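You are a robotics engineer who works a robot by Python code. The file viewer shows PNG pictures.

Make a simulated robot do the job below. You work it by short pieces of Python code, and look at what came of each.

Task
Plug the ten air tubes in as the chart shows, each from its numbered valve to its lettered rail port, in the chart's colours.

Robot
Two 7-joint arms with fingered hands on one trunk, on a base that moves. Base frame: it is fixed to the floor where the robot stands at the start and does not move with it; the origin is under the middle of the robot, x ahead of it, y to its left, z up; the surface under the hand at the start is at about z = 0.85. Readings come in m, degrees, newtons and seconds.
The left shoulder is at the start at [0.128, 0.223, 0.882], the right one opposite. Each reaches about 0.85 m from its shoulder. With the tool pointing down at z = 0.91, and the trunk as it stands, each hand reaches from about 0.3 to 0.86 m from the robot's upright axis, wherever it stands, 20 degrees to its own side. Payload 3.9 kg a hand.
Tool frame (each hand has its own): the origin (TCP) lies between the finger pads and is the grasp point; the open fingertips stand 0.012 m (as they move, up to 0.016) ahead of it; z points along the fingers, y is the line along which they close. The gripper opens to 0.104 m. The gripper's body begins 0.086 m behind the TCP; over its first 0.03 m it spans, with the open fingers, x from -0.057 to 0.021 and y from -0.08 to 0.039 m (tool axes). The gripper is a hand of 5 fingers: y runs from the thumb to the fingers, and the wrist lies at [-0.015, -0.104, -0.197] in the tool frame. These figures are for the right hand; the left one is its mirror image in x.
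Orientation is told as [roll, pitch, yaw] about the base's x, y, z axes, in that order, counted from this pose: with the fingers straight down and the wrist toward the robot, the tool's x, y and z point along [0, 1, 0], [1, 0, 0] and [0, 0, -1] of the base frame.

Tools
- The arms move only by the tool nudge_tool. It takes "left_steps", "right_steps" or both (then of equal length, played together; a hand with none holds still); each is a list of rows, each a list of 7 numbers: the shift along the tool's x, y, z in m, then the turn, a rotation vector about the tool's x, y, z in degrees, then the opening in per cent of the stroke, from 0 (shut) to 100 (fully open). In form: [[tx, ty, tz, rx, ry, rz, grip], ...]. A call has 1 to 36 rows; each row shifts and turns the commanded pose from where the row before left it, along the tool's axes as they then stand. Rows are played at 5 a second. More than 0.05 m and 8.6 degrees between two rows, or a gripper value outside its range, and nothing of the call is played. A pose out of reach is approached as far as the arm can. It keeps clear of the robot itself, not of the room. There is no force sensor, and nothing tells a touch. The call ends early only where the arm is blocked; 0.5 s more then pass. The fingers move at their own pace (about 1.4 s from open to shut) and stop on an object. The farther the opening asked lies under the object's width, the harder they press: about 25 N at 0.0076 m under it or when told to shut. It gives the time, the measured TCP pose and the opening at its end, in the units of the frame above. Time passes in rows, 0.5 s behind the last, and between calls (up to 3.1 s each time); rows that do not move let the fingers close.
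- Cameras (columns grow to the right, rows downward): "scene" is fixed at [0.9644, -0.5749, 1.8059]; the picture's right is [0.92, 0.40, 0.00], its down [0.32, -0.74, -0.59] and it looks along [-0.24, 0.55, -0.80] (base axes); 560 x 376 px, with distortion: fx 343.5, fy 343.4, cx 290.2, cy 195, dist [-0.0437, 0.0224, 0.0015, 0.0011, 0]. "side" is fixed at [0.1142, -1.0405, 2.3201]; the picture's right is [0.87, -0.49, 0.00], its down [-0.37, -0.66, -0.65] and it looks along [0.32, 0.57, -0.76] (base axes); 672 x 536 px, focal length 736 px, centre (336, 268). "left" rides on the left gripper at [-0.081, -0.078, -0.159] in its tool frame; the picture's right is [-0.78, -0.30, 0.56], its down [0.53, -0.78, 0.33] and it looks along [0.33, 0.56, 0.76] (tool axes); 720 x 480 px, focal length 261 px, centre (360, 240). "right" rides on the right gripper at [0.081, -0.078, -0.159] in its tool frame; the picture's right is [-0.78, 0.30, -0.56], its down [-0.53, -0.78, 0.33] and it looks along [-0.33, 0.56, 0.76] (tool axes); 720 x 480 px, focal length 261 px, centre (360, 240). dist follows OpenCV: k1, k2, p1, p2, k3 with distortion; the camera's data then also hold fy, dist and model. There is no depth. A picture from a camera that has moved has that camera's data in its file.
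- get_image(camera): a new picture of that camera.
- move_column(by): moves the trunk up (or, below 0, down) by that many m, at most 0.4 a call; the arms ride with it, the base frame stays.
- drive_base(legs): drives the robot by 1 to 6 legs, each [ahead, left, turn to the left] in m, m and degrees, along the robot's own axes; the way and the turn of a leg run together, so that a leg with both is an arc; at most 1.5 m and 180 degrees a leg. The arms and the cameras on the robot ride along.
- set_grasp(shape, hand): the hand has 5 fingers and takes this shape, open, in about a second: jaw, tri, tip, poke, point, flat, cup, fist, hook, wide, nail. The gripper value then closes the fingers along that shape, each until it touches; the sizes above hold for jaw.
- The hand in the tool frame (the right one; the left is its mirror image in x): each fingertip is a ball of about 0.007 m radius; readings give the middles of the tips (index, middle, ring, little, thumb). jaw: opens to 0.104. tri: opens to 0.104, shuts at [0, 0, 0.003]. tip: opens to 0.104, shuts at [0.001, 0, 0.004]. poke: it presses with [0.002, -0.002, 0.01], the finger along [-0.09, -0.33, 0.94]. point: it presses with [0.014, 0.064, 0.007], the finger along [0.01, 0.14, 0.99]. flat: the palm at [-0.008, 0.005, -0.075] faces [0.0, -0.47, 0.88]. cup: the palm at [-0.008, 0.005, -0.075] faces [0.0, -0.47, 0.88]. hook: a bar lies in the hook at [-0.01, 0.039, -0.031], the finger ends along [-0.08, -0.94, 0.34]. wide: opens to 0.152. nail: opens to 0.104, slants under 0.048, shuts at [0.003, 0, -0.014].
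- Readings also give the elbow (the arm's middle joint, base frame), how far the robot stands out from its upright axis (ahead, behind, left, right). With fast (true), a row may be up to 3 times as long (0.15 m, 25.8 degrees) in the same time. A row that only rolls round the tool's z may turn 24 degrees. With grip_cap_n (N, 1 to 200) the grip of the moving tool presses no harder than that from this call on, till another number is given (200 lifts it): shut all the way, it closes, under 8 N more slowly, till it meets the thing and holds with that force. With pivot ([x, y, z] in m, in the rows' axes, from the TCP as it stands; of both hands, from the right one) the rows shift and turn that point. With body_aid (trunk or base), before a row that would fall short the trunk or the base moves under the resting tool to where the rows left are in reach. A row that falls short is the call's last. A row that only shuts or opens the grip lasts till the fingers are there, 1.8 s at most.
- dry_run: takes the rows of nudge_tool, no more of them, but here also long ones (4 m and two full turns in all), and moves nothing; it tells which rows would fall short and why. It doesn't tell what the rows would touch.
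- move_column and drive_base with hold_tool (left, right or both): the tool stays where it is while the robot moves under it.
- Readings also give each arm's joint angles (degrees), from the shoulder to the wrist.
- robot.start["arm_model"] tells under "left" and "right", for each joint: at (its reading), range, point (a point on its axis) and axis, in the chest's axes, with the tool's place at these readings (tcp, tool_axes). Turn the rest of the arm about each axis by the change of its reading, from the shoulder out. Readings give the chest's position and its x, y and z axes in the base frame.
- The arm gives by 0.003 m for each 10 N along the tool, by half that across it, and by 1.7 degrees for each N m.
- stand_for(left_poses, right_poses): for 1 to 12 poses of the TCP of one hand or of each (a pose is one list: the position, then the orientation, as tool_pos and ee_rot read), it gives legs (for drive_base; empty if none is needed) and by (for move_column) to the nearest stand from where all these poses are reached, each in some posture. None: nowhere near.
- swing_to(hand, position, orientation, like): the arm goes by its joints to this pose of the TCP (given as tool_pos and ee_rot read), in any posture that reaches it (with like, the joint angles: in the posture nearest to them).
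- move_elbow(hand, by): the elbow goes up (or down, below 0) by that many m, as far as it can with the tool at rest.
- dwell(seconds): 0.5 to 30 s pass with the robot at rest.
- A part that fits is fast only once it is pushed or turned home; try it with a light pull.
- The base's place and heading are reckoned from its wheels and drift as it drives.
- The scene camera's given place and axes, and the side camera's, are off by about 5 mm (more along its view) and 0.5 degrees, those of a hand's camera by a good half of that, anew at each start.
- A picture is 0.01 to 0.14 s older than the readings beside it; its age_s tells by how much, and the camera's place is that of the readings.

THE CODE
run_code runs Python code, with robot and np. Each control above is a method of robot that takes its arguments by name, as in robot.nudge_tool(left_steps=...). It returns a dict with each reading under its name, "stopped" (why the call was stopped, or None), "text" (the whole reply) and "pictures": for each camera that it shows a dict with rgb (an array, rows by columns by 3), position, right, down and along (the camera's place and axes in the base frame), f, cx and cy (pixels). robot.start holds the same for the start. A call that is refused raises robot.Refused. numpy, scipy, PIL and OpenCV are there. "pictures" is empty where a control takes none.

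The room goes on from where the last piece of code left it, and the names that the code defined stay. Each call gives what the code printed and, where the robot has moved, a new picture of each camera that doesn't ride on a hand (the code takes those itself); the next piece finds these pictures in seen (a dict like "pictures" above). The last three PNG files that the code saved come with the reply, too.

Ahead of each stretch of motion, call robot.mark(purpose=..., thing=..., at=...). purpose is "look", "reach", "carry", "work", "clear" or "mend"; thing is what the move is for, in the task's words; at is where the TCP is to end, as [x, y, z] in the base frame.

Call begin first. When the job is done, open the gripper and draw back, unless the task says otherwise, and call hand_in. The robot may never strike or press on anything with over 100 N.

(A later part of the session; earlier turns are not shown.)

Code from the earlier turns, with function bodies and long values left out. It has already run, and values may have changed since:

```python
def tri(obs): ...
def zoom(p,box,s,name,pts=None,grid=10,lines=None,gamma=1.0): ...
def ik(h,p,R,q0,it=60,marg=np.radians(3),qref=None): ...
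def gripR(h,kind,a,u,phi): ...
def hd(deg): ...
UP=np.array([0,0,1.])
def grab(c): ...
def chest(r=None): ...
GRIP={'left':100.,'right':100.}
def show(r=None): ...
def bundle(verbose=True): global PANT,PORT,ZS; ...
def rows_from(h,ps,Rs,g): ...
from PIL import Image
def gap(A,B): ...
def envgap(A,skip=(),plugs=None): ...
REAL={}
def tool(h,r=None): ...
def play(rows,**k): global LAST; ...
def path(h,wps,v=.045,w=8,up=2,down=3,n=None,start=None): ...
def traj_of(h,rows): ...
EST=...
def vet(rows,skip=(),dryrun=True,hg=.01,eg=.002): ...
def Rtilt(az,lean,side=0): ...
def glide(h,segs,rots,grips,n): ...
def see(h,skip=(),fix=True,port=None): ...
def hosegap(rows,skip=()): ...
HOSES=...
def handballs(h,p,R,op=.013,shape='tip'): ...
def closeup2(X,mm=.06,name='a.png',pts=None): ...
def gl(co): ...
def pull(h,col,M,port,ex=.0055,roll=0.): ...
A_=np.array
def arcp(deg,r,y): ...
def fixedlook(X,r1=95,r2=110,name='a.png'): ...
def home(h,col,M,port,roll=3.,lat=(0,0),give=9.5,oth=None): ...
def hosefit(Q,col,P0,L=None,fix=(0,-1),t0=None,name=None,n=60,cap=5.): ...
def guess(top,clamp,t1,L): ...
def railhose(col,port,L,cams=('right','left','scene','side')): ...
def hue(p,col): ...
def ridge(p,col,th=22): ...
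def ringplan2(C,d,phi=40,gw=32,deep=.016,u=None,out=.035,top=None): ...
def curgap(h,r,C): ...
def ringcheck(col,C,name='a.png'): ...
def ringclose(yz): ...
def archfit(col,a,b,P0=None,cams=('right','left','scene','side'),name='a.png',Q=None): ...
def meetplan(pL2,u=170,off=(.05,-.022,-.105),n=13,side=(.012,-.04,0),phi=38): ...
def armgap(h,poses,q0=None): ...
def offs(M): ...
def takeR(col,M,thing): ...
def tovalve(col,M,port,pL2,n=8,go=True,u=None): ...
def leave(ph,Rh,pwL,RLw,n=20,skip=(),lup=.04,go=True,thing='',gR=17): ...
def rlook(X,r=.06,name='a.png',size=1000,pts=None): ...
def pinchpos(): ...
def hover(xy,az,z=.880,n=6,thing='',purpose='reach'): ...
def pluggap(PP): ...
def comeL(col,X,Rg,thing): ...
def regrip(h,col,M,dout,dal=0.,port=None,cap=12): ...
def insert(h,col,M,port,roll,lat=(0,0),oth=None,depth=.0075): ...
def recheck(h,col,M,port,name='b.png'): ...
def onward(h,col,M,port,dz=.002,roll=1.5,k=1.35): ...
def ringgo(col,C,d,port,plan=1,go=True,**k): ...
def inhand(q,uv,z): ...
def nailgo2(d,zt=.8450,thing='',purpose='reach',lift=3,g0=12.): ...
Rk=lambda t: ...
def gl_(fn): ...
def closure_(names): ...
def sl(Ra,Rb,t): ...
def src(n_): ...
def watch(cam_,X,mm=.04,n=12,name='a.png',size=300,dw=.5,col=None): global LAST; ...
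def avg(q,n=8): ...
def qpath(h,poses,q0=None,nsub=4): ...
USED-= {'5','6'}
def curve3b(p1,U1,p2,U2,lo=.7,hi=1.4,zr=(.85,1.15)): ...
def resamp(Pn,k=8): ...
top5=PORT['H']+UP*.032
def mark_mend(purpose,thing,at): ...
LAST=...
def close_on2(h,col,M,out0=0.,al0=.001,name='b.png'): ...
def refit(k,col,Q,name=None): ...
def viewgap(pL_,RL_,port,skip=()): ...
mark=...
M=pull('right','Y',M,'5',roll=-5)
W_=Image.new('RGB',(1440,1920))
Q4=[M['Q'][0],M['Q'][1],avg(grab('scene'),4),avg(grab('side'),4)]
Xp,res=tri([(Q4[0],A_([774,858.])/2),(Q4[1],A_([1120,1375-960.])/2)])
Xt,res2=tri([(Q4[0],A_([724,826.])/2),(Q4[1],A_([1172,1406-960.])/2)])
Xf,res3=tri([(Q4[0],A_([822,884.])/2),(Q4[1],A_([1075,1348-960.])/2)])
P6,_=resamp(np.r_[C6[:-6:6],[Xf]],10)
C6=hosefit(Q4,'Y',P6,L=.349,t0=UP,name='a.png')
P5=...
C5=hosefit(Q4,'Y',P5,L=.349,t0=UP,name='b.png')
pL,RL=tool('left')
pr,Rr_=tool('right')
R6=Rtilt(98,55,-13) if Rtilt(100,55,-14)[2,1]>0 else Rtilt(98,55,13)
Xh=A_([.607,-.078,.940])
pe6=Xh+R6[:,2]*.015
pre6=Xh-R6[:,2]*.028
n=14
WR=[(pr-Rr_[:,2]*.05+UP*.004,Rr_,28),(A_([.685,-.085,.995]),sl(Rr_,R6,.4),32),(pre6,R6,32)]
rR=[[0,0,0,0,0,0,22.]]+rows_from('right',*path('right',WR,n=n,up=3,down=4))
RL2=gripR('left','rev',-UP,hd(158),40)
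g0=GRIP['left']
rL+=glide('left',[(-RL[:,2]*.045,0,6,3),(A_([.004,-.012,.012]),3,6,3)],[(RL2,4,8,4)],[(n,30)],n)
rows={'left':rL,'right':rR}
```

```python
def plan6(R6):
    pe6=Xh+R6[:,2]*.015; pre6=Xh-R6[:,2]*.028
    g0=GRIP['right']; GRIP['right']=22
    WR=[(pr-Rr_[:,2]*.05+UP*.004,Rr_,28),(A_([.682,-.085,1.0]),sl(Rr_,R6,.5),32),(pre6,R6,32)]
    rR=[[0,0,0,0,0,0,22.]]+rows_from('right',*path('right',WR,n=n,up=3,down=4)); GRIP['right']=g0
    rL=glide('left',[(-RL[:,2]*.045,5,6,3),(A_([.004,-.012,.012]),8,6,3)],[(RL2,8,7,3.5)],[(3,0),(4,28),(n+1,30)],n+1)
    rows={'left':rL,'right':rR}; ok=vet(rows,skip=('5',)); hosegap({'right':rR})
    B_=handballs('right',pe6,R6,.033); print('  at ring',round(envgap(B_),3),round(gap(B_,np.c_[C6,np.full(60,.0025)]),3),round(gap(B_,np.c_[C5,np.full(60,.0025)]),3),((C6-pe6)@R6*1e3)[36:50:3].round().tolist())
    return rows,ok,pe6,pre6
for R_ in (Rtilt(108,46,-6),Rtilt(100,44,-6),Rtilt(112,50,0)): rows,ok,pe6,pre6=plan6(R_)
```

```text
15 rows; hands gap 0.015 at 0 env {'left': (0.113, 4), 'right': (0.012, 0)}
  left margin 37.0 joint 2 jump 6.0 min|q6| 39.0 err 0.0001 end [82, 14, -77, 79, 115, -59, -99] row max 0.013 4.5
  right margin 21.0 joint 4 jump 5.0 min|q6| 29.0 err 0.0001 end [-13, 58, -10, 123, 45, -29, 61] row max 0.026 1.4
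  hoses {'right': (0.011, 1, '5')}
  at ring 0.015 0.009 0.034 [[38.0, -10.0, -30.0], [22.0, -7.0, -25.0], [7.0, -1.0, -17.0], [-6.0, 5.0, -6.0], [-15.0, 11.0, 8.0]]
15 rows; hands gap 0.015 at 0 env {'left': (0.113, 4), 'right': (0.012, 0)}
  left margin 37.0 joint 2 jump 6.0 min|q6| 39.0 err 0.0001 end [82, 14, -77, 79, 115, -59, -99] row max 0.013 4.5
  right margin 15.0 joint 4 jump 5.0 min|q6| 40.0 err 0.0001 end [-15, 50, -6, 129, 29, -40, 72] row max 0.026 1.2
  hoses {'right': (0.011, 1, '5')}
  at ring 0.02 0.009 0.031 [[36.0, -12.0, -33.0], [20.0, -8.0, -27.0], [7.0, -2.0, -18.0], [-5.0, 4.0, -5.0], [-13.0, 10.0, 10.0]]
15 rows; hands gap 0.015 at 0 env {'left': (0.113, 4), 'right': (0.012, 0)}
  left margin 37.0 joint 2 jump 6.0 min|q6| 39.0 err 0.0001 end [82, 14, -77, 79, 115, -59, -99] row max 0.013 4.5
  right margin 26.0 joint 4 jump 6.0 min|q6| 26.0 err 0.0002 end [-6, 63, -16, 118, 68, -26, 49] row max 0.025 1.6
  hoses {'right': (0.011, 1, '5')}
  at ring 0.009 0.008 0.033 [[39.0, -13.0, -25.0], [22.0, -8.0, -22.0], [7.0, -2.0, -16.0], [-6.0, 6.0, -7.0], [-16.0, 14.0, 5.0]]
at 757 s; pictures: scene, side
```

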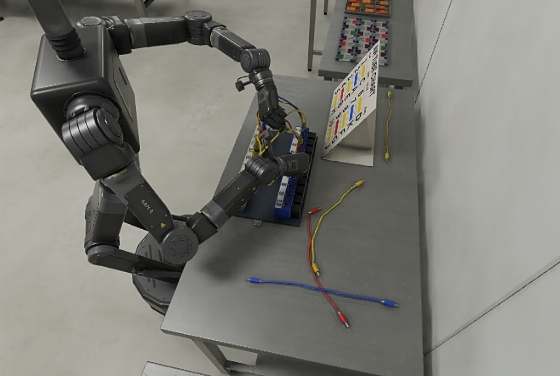

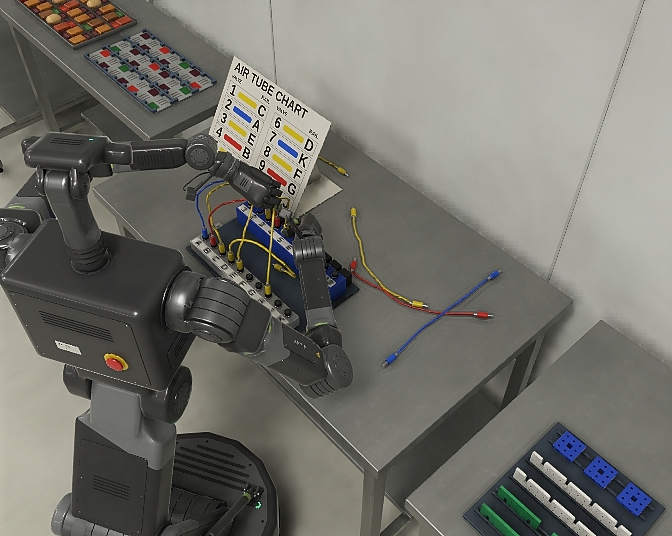

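```python
R6=Rtilt(104,45,-6); rows,ok,pe6,pre6=plan6(R6)
if ok:
    mark('mend','yellow tube 6 to D, pulled out of its valve',pre6); play(rows); EST['left']=EST['right']=None; show()
Q=closeup2(Xh,mm=.085,pts=C6[::2]); Qf=fixedlook(A_([.62,0,.98]),r1=55,r2=70,name='b.png')
```

```text
15 rows; hands gap 0.015 at 0 env {'left': (0.113, 4), 'right': (0.012, 0)}
  left margin 37.0 joint 2 jump 6.0 min|q6| 39.0 err 0.0001 end [82, 14, -77, 79, 115, -59, -99] row max 0.013 4.5
  right margin 18.0 joint 4 jump 5.0 min|q6| 34.0 err 0.0001 end [-14, 54, -7, 126, 36, -34, 68] row max 0.026 1.2
  hoses {'right': (0.011, 1, '5')}
  at ring 0.017 0.009 0.032 [[37.0, -11.0, -31.0], [21.0, -7.0, -26.0], [7.0, -1.0, -17.0], [-5.0, 5.0, -6.0], [-14.0, 10.0, 9.0]]
left: p [0.6292 0.017  1.116 ] open 0.03 q [82.4, 13.7, -76.7, 79.1, 114.9, -59.1, -98.6] elbow [0.302 0.312 1.229]
right: p [ 0.6085 -0.0978  0.9584] open 0.0324 q [-15.5, 53.9, -7.3, 126.7, 34.5, -33.2, 69.3] elbow [ 0.372 -0.533  1.075]
t 761.2 stopped None chest z 1.2674
at 761 s; pictures: scene, side, a.png, b.png
```

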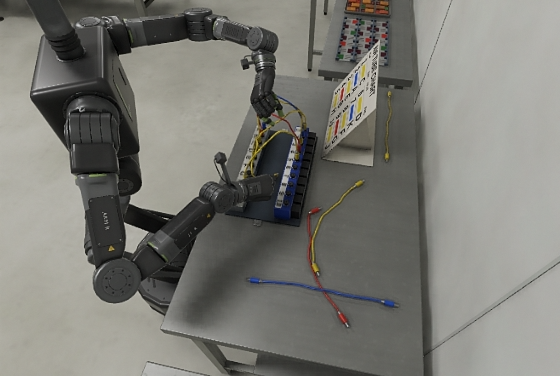

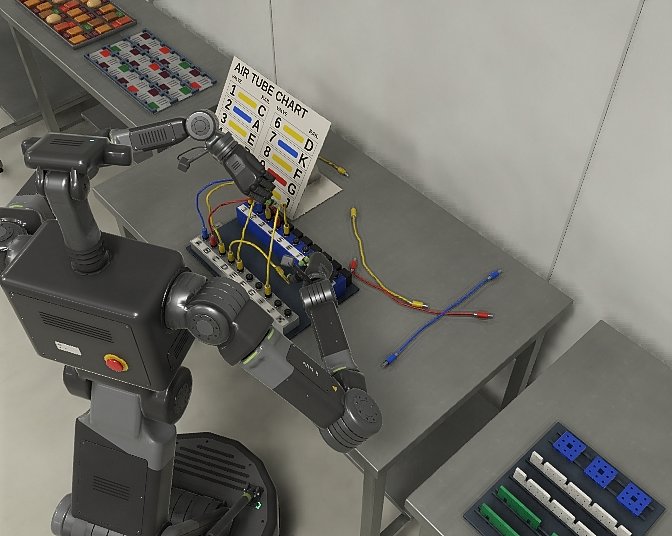

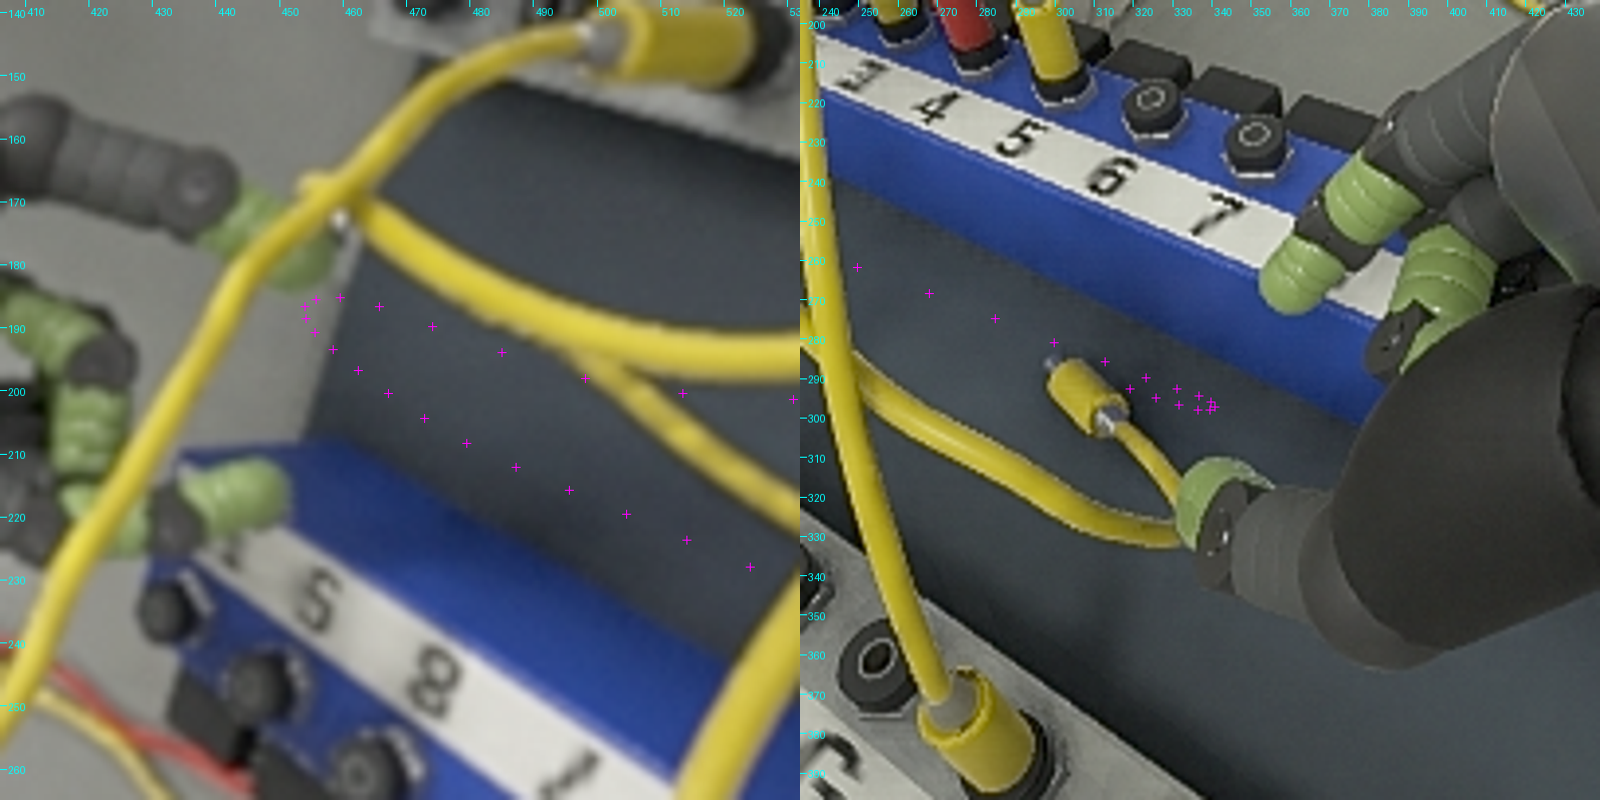

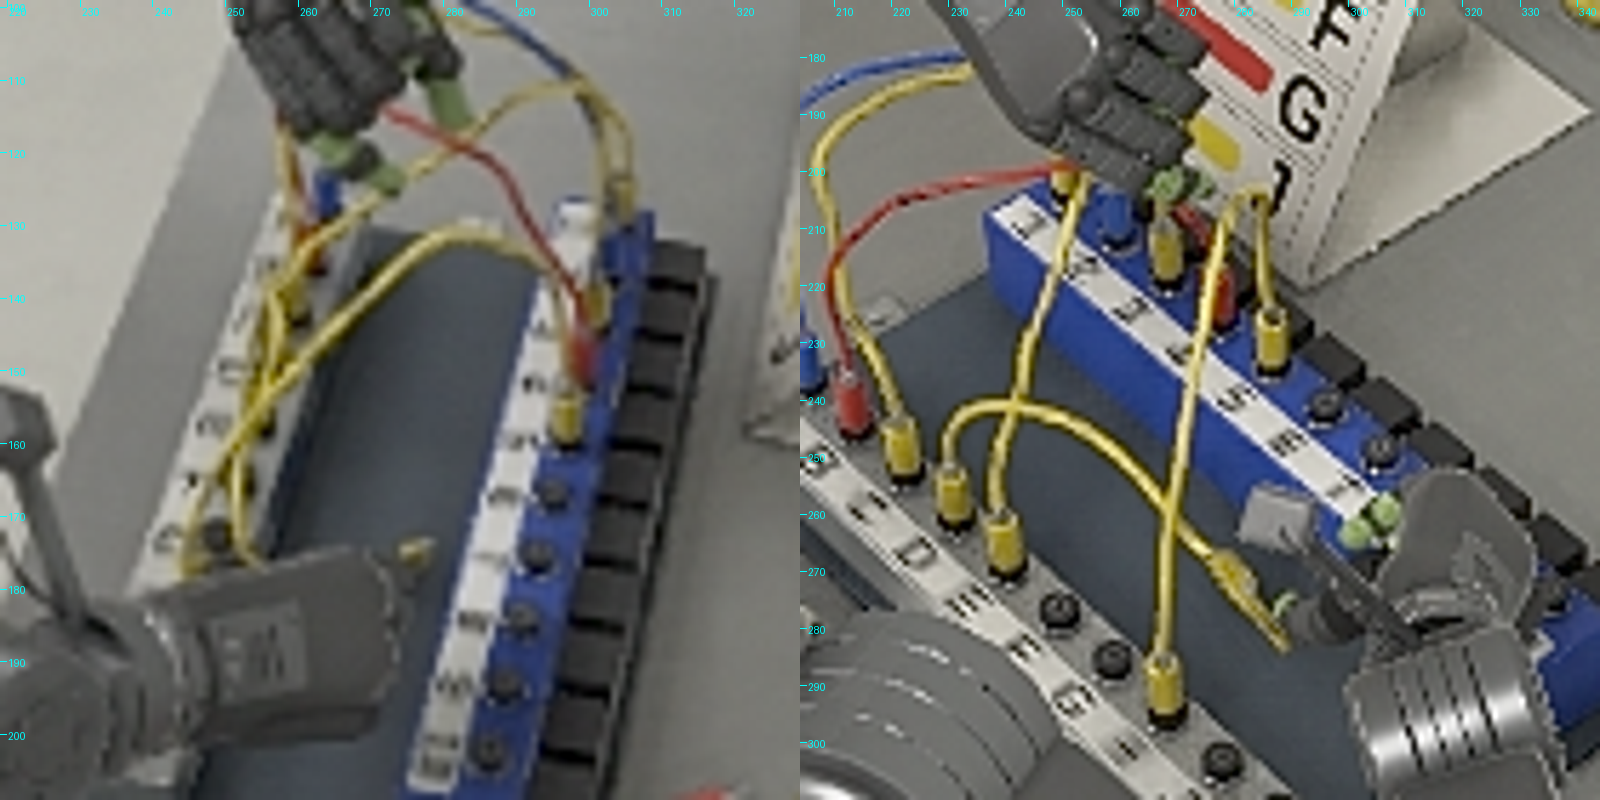

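```python
Q4=[see('right',fix=True),see('left',fix=True),avg(grab('scene'),4),avg(grab('side'),4)]
upR=[(240,283),(250,292),(270,305),(290,317),(305,326),(320,329),(331,329)]; upL=[(560,193),(530,194),(500,191),(480,185),(465,175),(455,167)]
for u,o in zip(upR,curve3b(Q4[0],upR,Q4[1],upL,lo=.1,hi=.4)): print(u,o)
loR=[(331,319),(326,311),(317,302)]; loL=[(455,167),(480,186),(497,194),(515,208),(530,219),(560,238)]
for u,o in zip(loR,curve3b(Q4[0],loR,Q4[1],loL,lo=.1,hi=.4)): print(u,o)
print(tri([(Q4[0],A_([333,328.])),(Q4[3],A_([288,283.]))]))
zoom(Q4[1],(420,130,660,290),6,'a.png',gamma=.8)
```

```text
(240, 283) [([0.561, -0.049, 0.996], np.float64(0.95)), ([0.571, -0.012, 0.96], np.float64(0.41))]
(250, 292) [([0.56, -0.059, 0.995], np.float64(1.0)), ([0.572, -0.013, 0.946], np.float64(0.33))]
(270, 305) [([0.562, -0.069, 0.985], np.float64(1.0)), ([0.577, -0.022, 0.926], np.float64(0.3))]
(290, 317) [([0.565, -0.08, 0.975], np.float64(1.0)), ([0.581, -0.034, 0.907], np.float64(0.29))]
(305, 326) [([0.567, -0.088, 0.968], np.float64(1.0)), ([0.585, -0.044, 0.892], np.float64(0.29))]
(320, 329) [([0.573, -0.091, 0.955], np.float64(0.94)), ([0.589, -0.06, 0.894], np.float64(0.42))]
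(331, 329) [([0.582, -0.089, 0.936], np.float64(0.81)), ([0.591, -0.074, 0.906], np.float64(0.57))]
(331, 319) [([0.603, -0.063, 0.894], np.float64(0.49))]
(326, 311) [([0.611, -0.047, 0.883], np.float64(0.63))]
(317, 302) [([0.618, -0.027, 0.874], np.float64(0.8))]
(array([ 0.5945, -0.0734,  0.9005]), array([ 0.3839, -0.0706, -1.0921, -0.104 ]))
at 761 s; pictures: a.png
```

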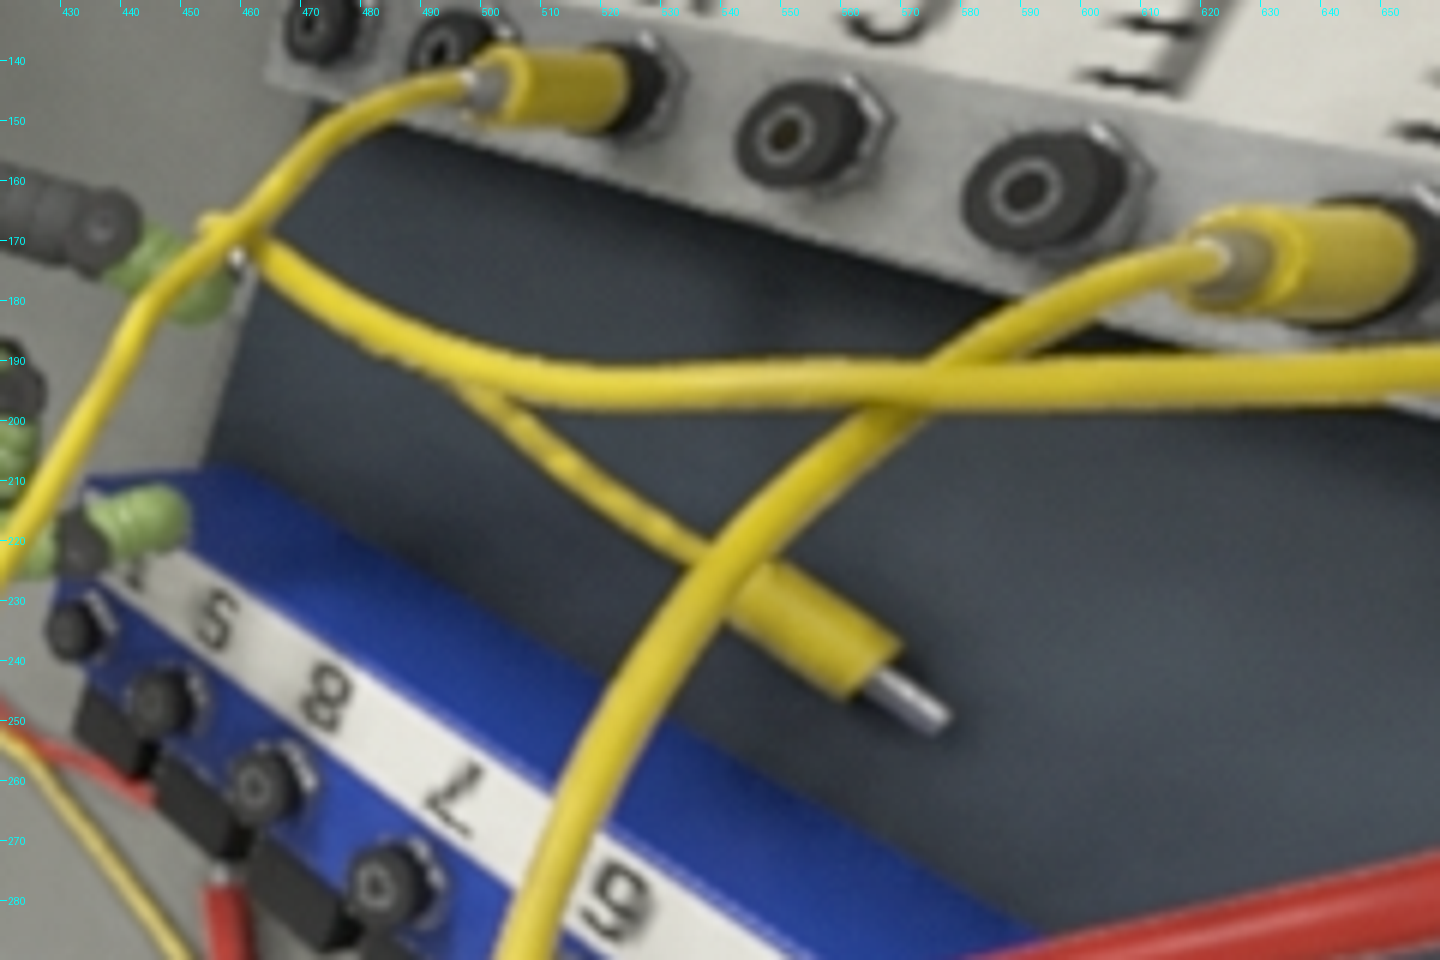

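```python
P6,l6=resamp([PORT['D']+UP*.032,(.540,.078,.96),(.548,.06,.983),(.558,.02,.996),(.563,-.02,.99),(.567,-.052,.972),(.574,-.073,.948),(.585,-.08,.92),(.597,-.07,.898),(.611,-.047,.883),(.618,-.027,.874)],11); print(l6)
C6=hosefit(Q4,'Y',P6,L=.349,t0=UP,name='a.png',cap=4.); C5=refit('5','Y',Q4,'b.png'); HOSES['5'],HOSES['6']=C5,C6
print(np.c_[np.linspace(0,.349,60),C5,C6][::3].round(3))
```

```text
0.3219380250625121
length 0.347 seen [52, 60, 39, 60]
length 0.351 seen [60, 60, 60, 60]
[[ 0.     0.537 -0.07   0.934  0.537  0.082  0.934]
 [ 0.018  0.539 -0.069  0.952  0.538  0.08   0.952]
 [ 0.035  0.545 -0.065  0.969  0.541  0.073  0.967]
 [ 0.053  0.554 -0.059  0.984  0.545  0.062  0.98 ]
 [ 0.071  0.563 -0.053  0.998  0.55   0.048  0.989]
 [ 0.089  0.573 -0.046  1.011  0.556  0.032  0.994]
 [ 0.106  0.583 -0.039  1.023  0.561  0.016  0.997]
 [ 0.124  0.593 -0.032  1.037  0.563 -0.002  0.999]
 [ 0.142  0.604 -0.025  1.051  0.564 -0.019  1.   ]
 [ 0.16   0.615 -0.018  1.064  0.563 -0.037  0.997]
 [ 0.177  0.627 -0.009  1.072  0.562 -0.053  0.991]
 [ 0.195  0.642 -0.     1.076  0.564 -0.068  0.981]
 [ 0.213  0.656  0.009  1.074  0.568 -0.079  0.968]
 [ 0.231  0.668  0.018  1.067  0.574 -0.086  0.953]
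 [ 0.248  0.677  0.025  1.055  0.58  -0.088  0.937]
 [ 0.266  0.682  0.031  1.039  0.587 -0.084  0.921]
 [ 0.284  0.686  0.035  1.021  0.593 -0.076  0.906]
 [ 0.302  0.688  0.039  1.003  0.601 -0.065  0.895]
 [ 0.319  0.69   0.041  0.985  0.608 -0.052  0.886]
 [ 0.337  0.691  0.043  0.968  0.614 -0.037  0.878]]
at 761 s; pictures: a.png, b.png
```

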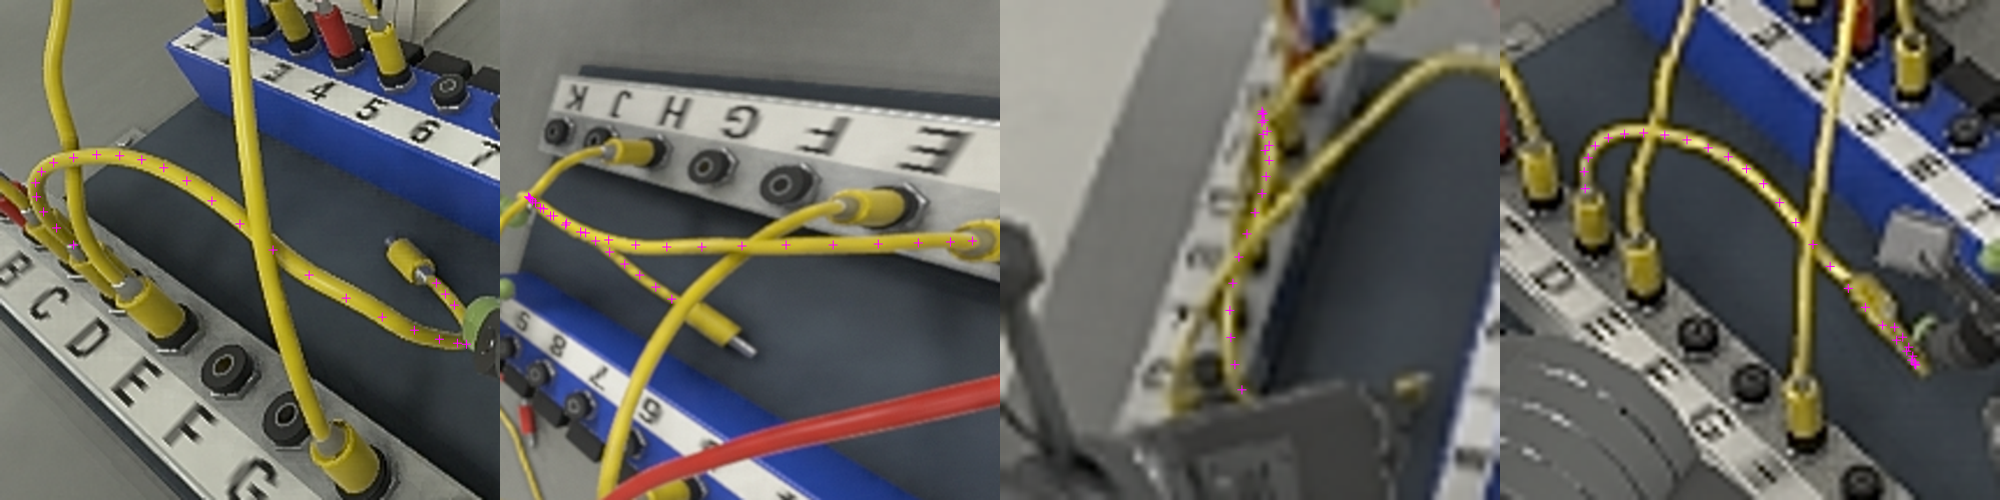

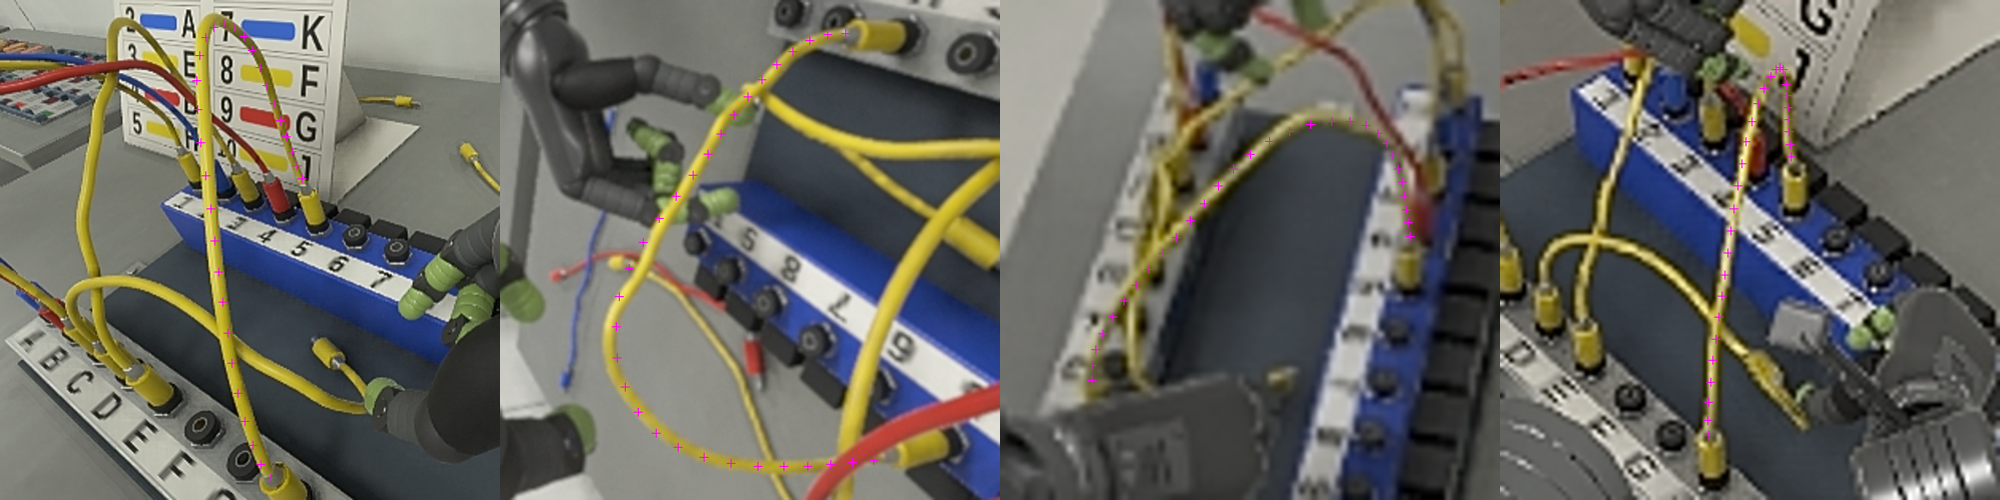

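```python
S6=np.linspace(0,.349,60); Xh=A_([np.interp(.260,S6,C6[:,k]) for k in range(3)]); print(Xh); best=[]
B5,B6=np.c_[C5,np.full(60,.0025)],np.c_[C6,np.full(60,.0025)]; ch_=chest(); q0=np.radians(LAST['right_joint angles'])
for az_ in (85,92,100,108):
  for ln in (38,46,54):
    for sd_ in (0,-8,-16):
      R_=Rtilt(az_,ln,sd_)
      for g_ in (18,24):
        for dy in (0,.003):
          pe_=Xh+R_[:,2]*.014+R_[:,1]*dy; B_=handballs('right',pe_,R_,g_*.00104); sc_=min(envgap(B_),gap(B_,B5),gap(B_,B6))
          best.append((round(sc_,4),az_,ln,sd_,g_,dy,round(envgap(B_),3),round(gap(B_,B6),3)))
best.sort(reverse=True)
for b in best[:14]:
    R_=Rtilt(*b[1:4]); q_,e_=ik('right',ch_[1].T@(Xh+R_[:,2]*.014-ch_[0]),ch_[1].T@R_,q0,marg=np.radians(1)); print(b,np.degrees(q_).round())
```

```text
[ 0.5845 -0.0861  0.9261]
(np.float64(0.0103), 85, 54, -16, 24, 0, np.float64(0.013), np.float64(0.01)) [-26.  19.  -5. 124.  -2. -23.  71.]
(np.float64(0.0099), 92, 54, -16, 24, 0, np.float64(0.014), np.float64(0.01)) [-24.  28.  -7. 122.   8. -20.  69.]
(np.float64(0.0097), 108, 54, -16, 24, 0, np.float64(0.014), np.float64(0.01)) [-16.  50. -18. 116.  33.  -7.  61.]
(np.float64(0.0097), 100, 54, -16, 24, 0, np.float64(0.014), np.float64(0.01)) [-22.  39. -10. 120.  20. -14.  66.]
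(np.float64(0.0093), 85, 46, -16, 24, 0, np.float64(0.012), np.float64(0.009)) [-24.  19.  -7. 127.  -9. -35.  72.]
(np.float64(0.0088), 92, 46, -16, 24, 0, np.float64(0.014), np.float64(0.009)) [-23.  27.  -8. 126.   1. -31.  69.]
(np.float64(0.0083), 108, 54, -16, 24, 0.003, np.float64(0.016), np.float64(0.008)) [-16.  50. -18. 116.  33.  -7.  61.]
(np.float64(0.0083), 108, 46, -16, 24, 0.003, np.float64(0.017), np.float64(0.008)) [-18.  46. -14. 121.  24. -19.  61.]
(np.float64(0.0083), 108, 38, -16, 24, 0.003, np.float64(0.017), np.float64(0.008)) [-17.  43. -13. 125.  16. -30.  62.]
(np.float64(0.0083), 100, 54, -16, 24, 0.003, np.float64(0.017), np.float64(0.008)) [-22.  39. -10. 120.  20. -14.  66.]
(np.float64(0.0083), 100, 46, -16, 24, 0.003, np.float64(0.017), np.float64(0.008)) [-21.  36. -10. 124.  12. -26.  66.]
(np.float64(0.0083), 100, 38, -16, 24, 0.003, np.float64(0.018), np.float64(0.008)) [-19.  35. -11. 127.   5. -37.  66.]
(np.float64(0.0083), 92, 54, -16, 24, 0.003, np.float64(0.017), np.float64(0.008)) [-24.  28.  -7. 122.   8. -20.  69.]
(np.float64(0.0083), 92, 46, -16, 24, 0.003, np.float64(0.017), np.float64(0.008)) [-23.  27.  -8. 126.   1. -31.  69.]
at 761 s; pictures: none, as the robot has not moved
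```

```python
R6=Rtilt(100,44,-14); pe6=Xh+R6[:,2]*.015+R6[:,1]*.002; pr,Rr_=tool('right')
WR=[(Xh-R6[:,2]*.036+R6[:,1]*.004,sl(Rr_,R6,.85),25),(pe6,R6,24)]
rR=rows_from('right',*path('right',WR,n=9,up=2,down=4)); rows={'right':rR}; ok=vet(rows); cg=curgap('right',rR,C6); print(cg,curgap('right',rR,C5))
if ok and min(cg)>.003:
    mark('mend','yellow tube 6 to D, its hose',pe6); play(rows)
Q=closeup2(Xh,mm=.055,pts=C6[::2])
```

```text
9 rows; hands gap 0.148 at 0 env {'right': (0.016, 8)}
  right margin 13.0 joint 4 jump 5.0 min|q6| 31.0 err 0.0001 end [-19, 36, -10, 125, 13, -31, 65] row max 0.015 2.7
[0.008, 0.012, 0.016, 0.016, 0.012, 0.007, 0.008, 0.009, 0.009] [0.044, 0.044, 0.042, 0.042, 0.039, 0.037, 0.034, 0.031, 0.03]
at 764 s; pictures: scene, side, a.png
```

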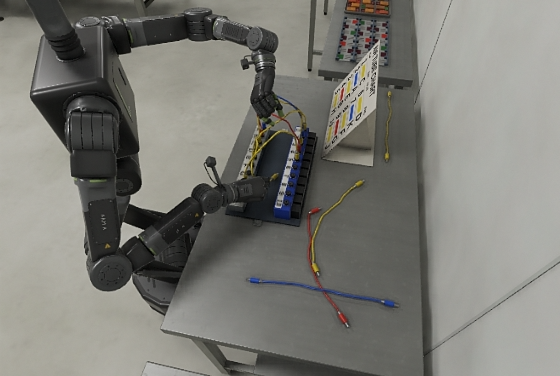

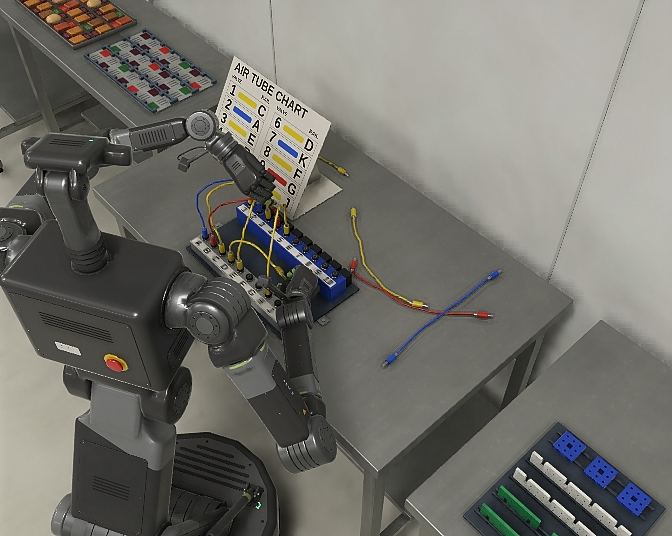

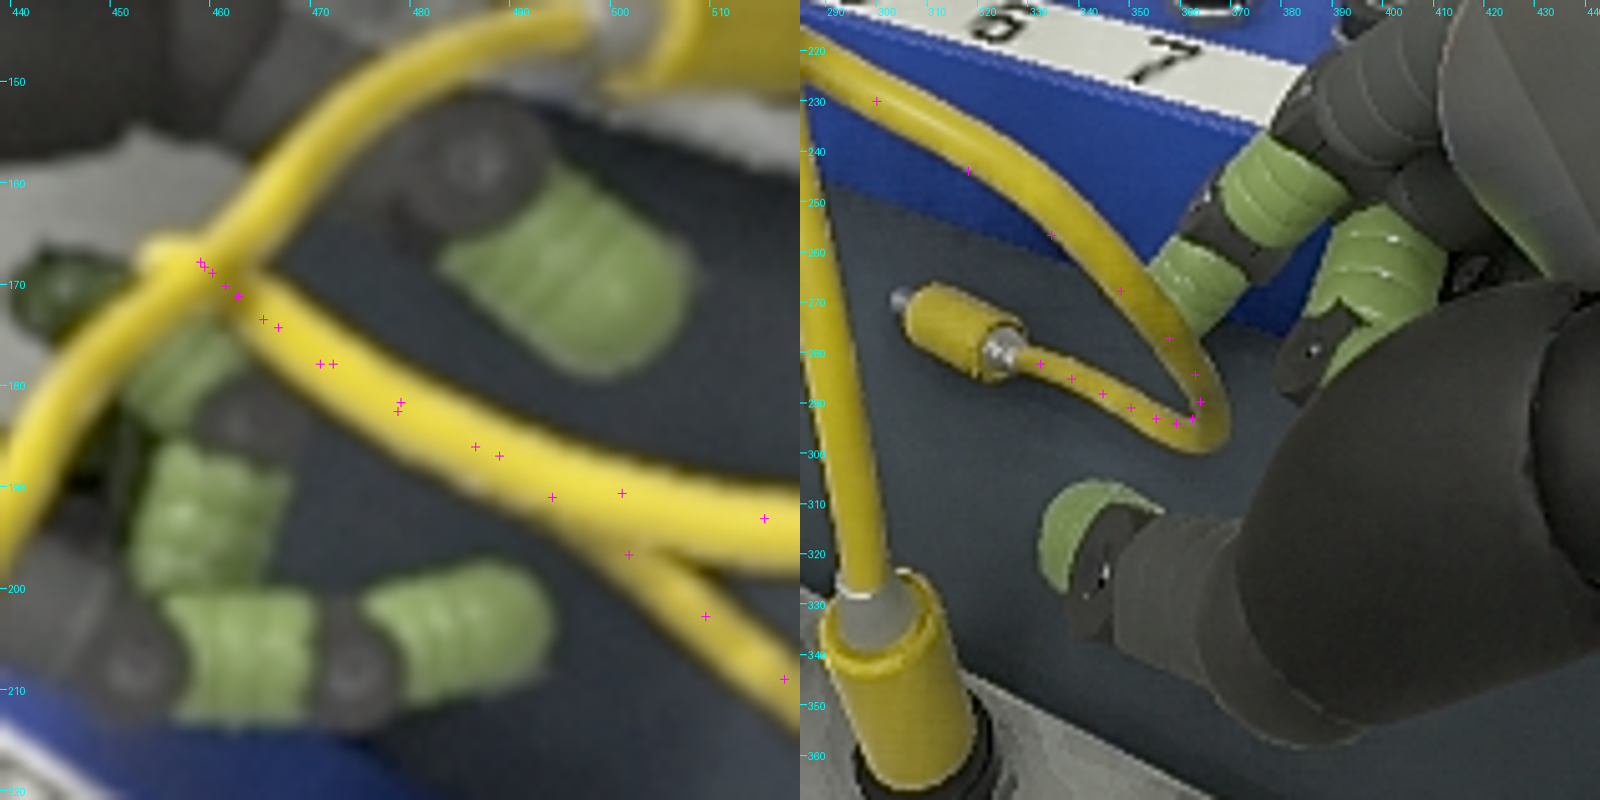

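```python
p_,R_=REAL['right']; print(((C6-p_)@R_*1e3)[38:54:2].round())
play({'right':[[.005,0,.001,0,0,0,19.],[0,0,0,0,0,0,0.]]},grip_cap_n=8); print(LAST['right_opening'],np.array(LAST['right_fingertips'])[[0,4]].tolist())
Q=closeup2(Xh,mm=.055)
```

```text
[[ 27.  -7. -37.]
 [ 17.  -6. -31.]
 [  8.  -4. -24.]
 [  1.  -3. -15.]
 [ -4.  -0.  -4.]
 [ -8.   3.   6.]
 [-10.   7.  17.]
 [-11.  11.  28.]]
0.0 [[0.0019, 0.0051, 0.0039], [-0.0001, -0.0047, 0.0018]]
at 765 s; pictures: scene, side, a.png
```

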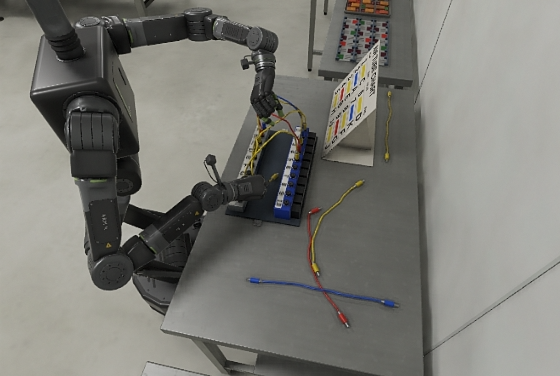

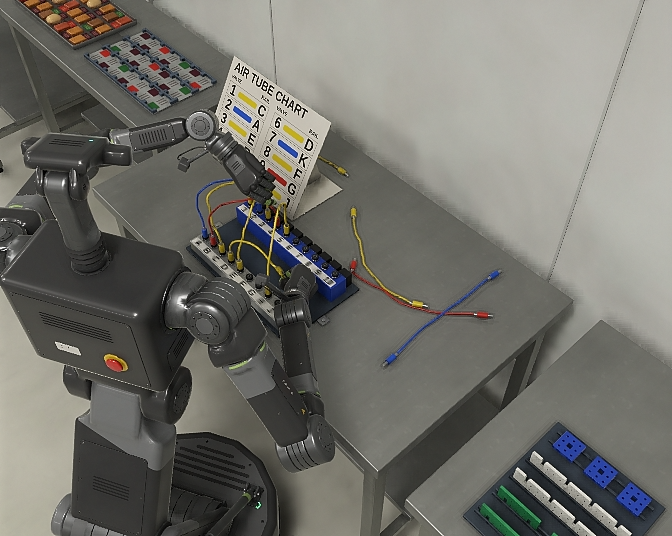

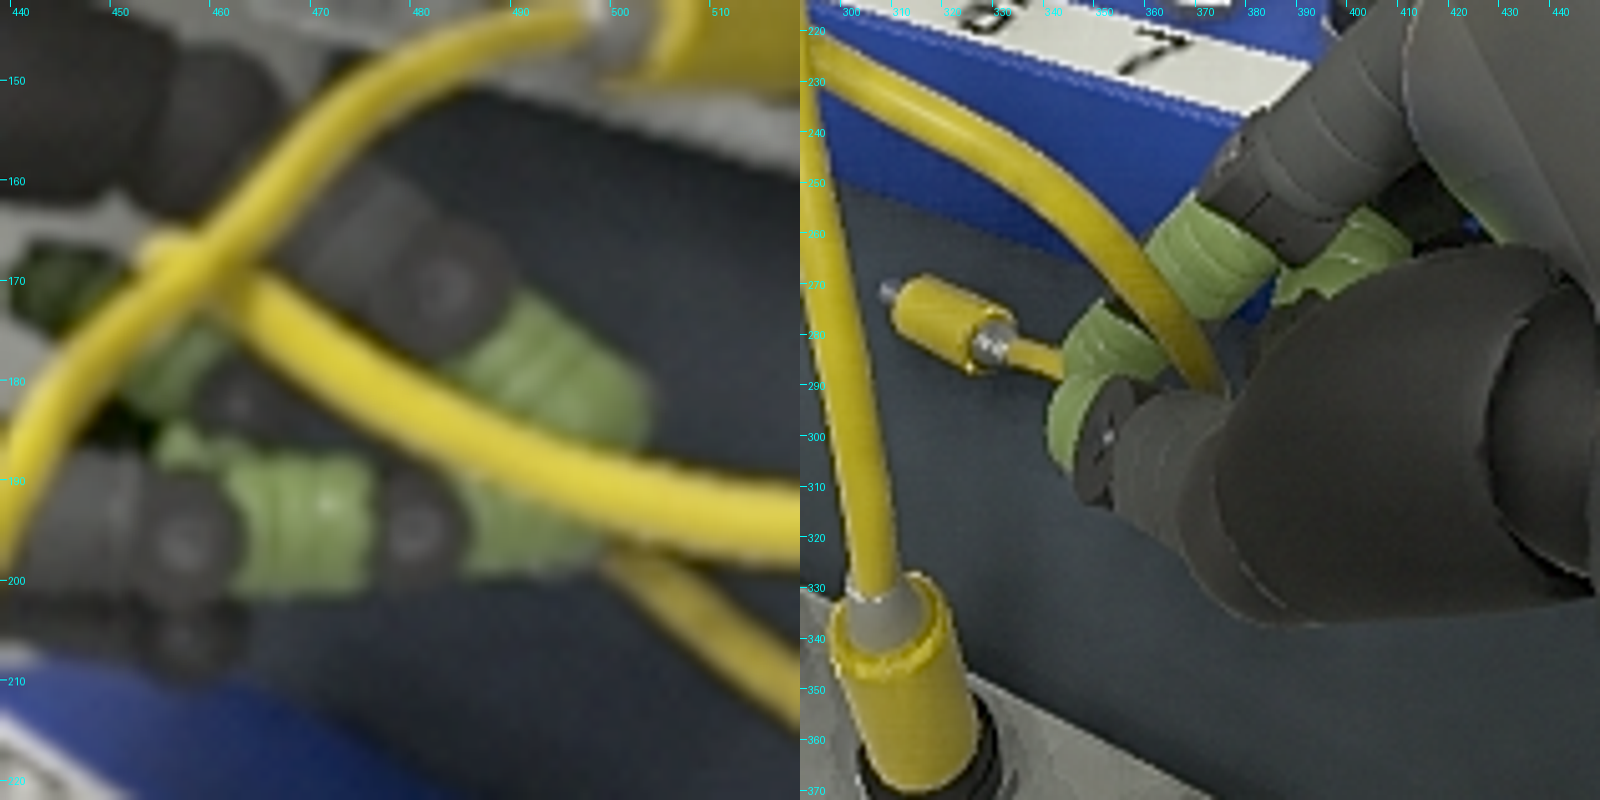

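```python
pr,Rr_=tool('right'); RW=Rtilt(148,40); topD=PORT['D']+UP*.032
WR=[(A_([.603,-.098,.948]),sl(Rr_,RW,.12),0),(A_([.632,-.098,1.005]),sl(Rr_,RW,.42),0),(A_([.672,-.072,1.056]),sl(Rr_,RW,.8),0),(A_([.698,-.046,1.076]),RW,0)]
ps,Rs,gs=path('right',WR,n=18,up=3,down=5); rR=rows_from('right',ps,Rs,gs); rows={'right':rR}; ok=vet(rows); hg=hosegap(rows,skip=('6',))
print([round(float(np.linalg.norm(p_-R_[:,2]*.011-A_([.555,.055,1.0]))+.073),3) for p_,R_ in zip(ps,Rs)])
if ok and hg>.01:
    mark('mend','yellow tube 6 to D, lift the loose end',ps[-1]); play(rows,grip_cap_n=3.5); EST['right']=None; show()
Q=[see('left',fix=False),see('right',fix=False)]
W_=Image.new('RGB',(1440,1700)); W_.paste(zoom(Q[0],(300,130,720,400),3.4,None,gamma=.8).crop((0,0,1440,900)),(0,0)); W_.paste(zoom(Q[1],(60,150,480,400),3.4,None,gamma=.8),(0,900)); W_.save('a.png')
```

```text
18 rows; hands gap 0.077 at 17 env {'right': (0.022, 0)}
  right margin 18.0 joint 4 jump 16.0 min|q6| 22.0 err 0.0002 end [51, 50, -38, 83, 103, -72, 3] row max 0.018 3.6
  hoses {'right': (0.027, 0, '5')}
[0.231, 0.237, 0.245, 0.246, 0.246, 0.247, 0.25, 0.253, 0.256, 0.258, 0.259, 0.261, 0.264, 0.267, 0.27, 0.272, 0.273, 0.274]
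left: p [0.6295 0.0174 1.1161] open 0.03 q [82.5, 13.8, -76.8, 79.4, 114.8, -58.9, -98.3] elbow [0.3   0.31  1.228]
right: p [ 0.6988 -0.0444  1.0747] open 0.0 q [49.7, 49.8, -35.3, 84.6, 101.5, -72.7, 4.0] elbow [ 0.55  -0.412  1.137]
t 769.4 stopped None chest z 1.2675
at 770 s; pictures: scene, side, a.png
```

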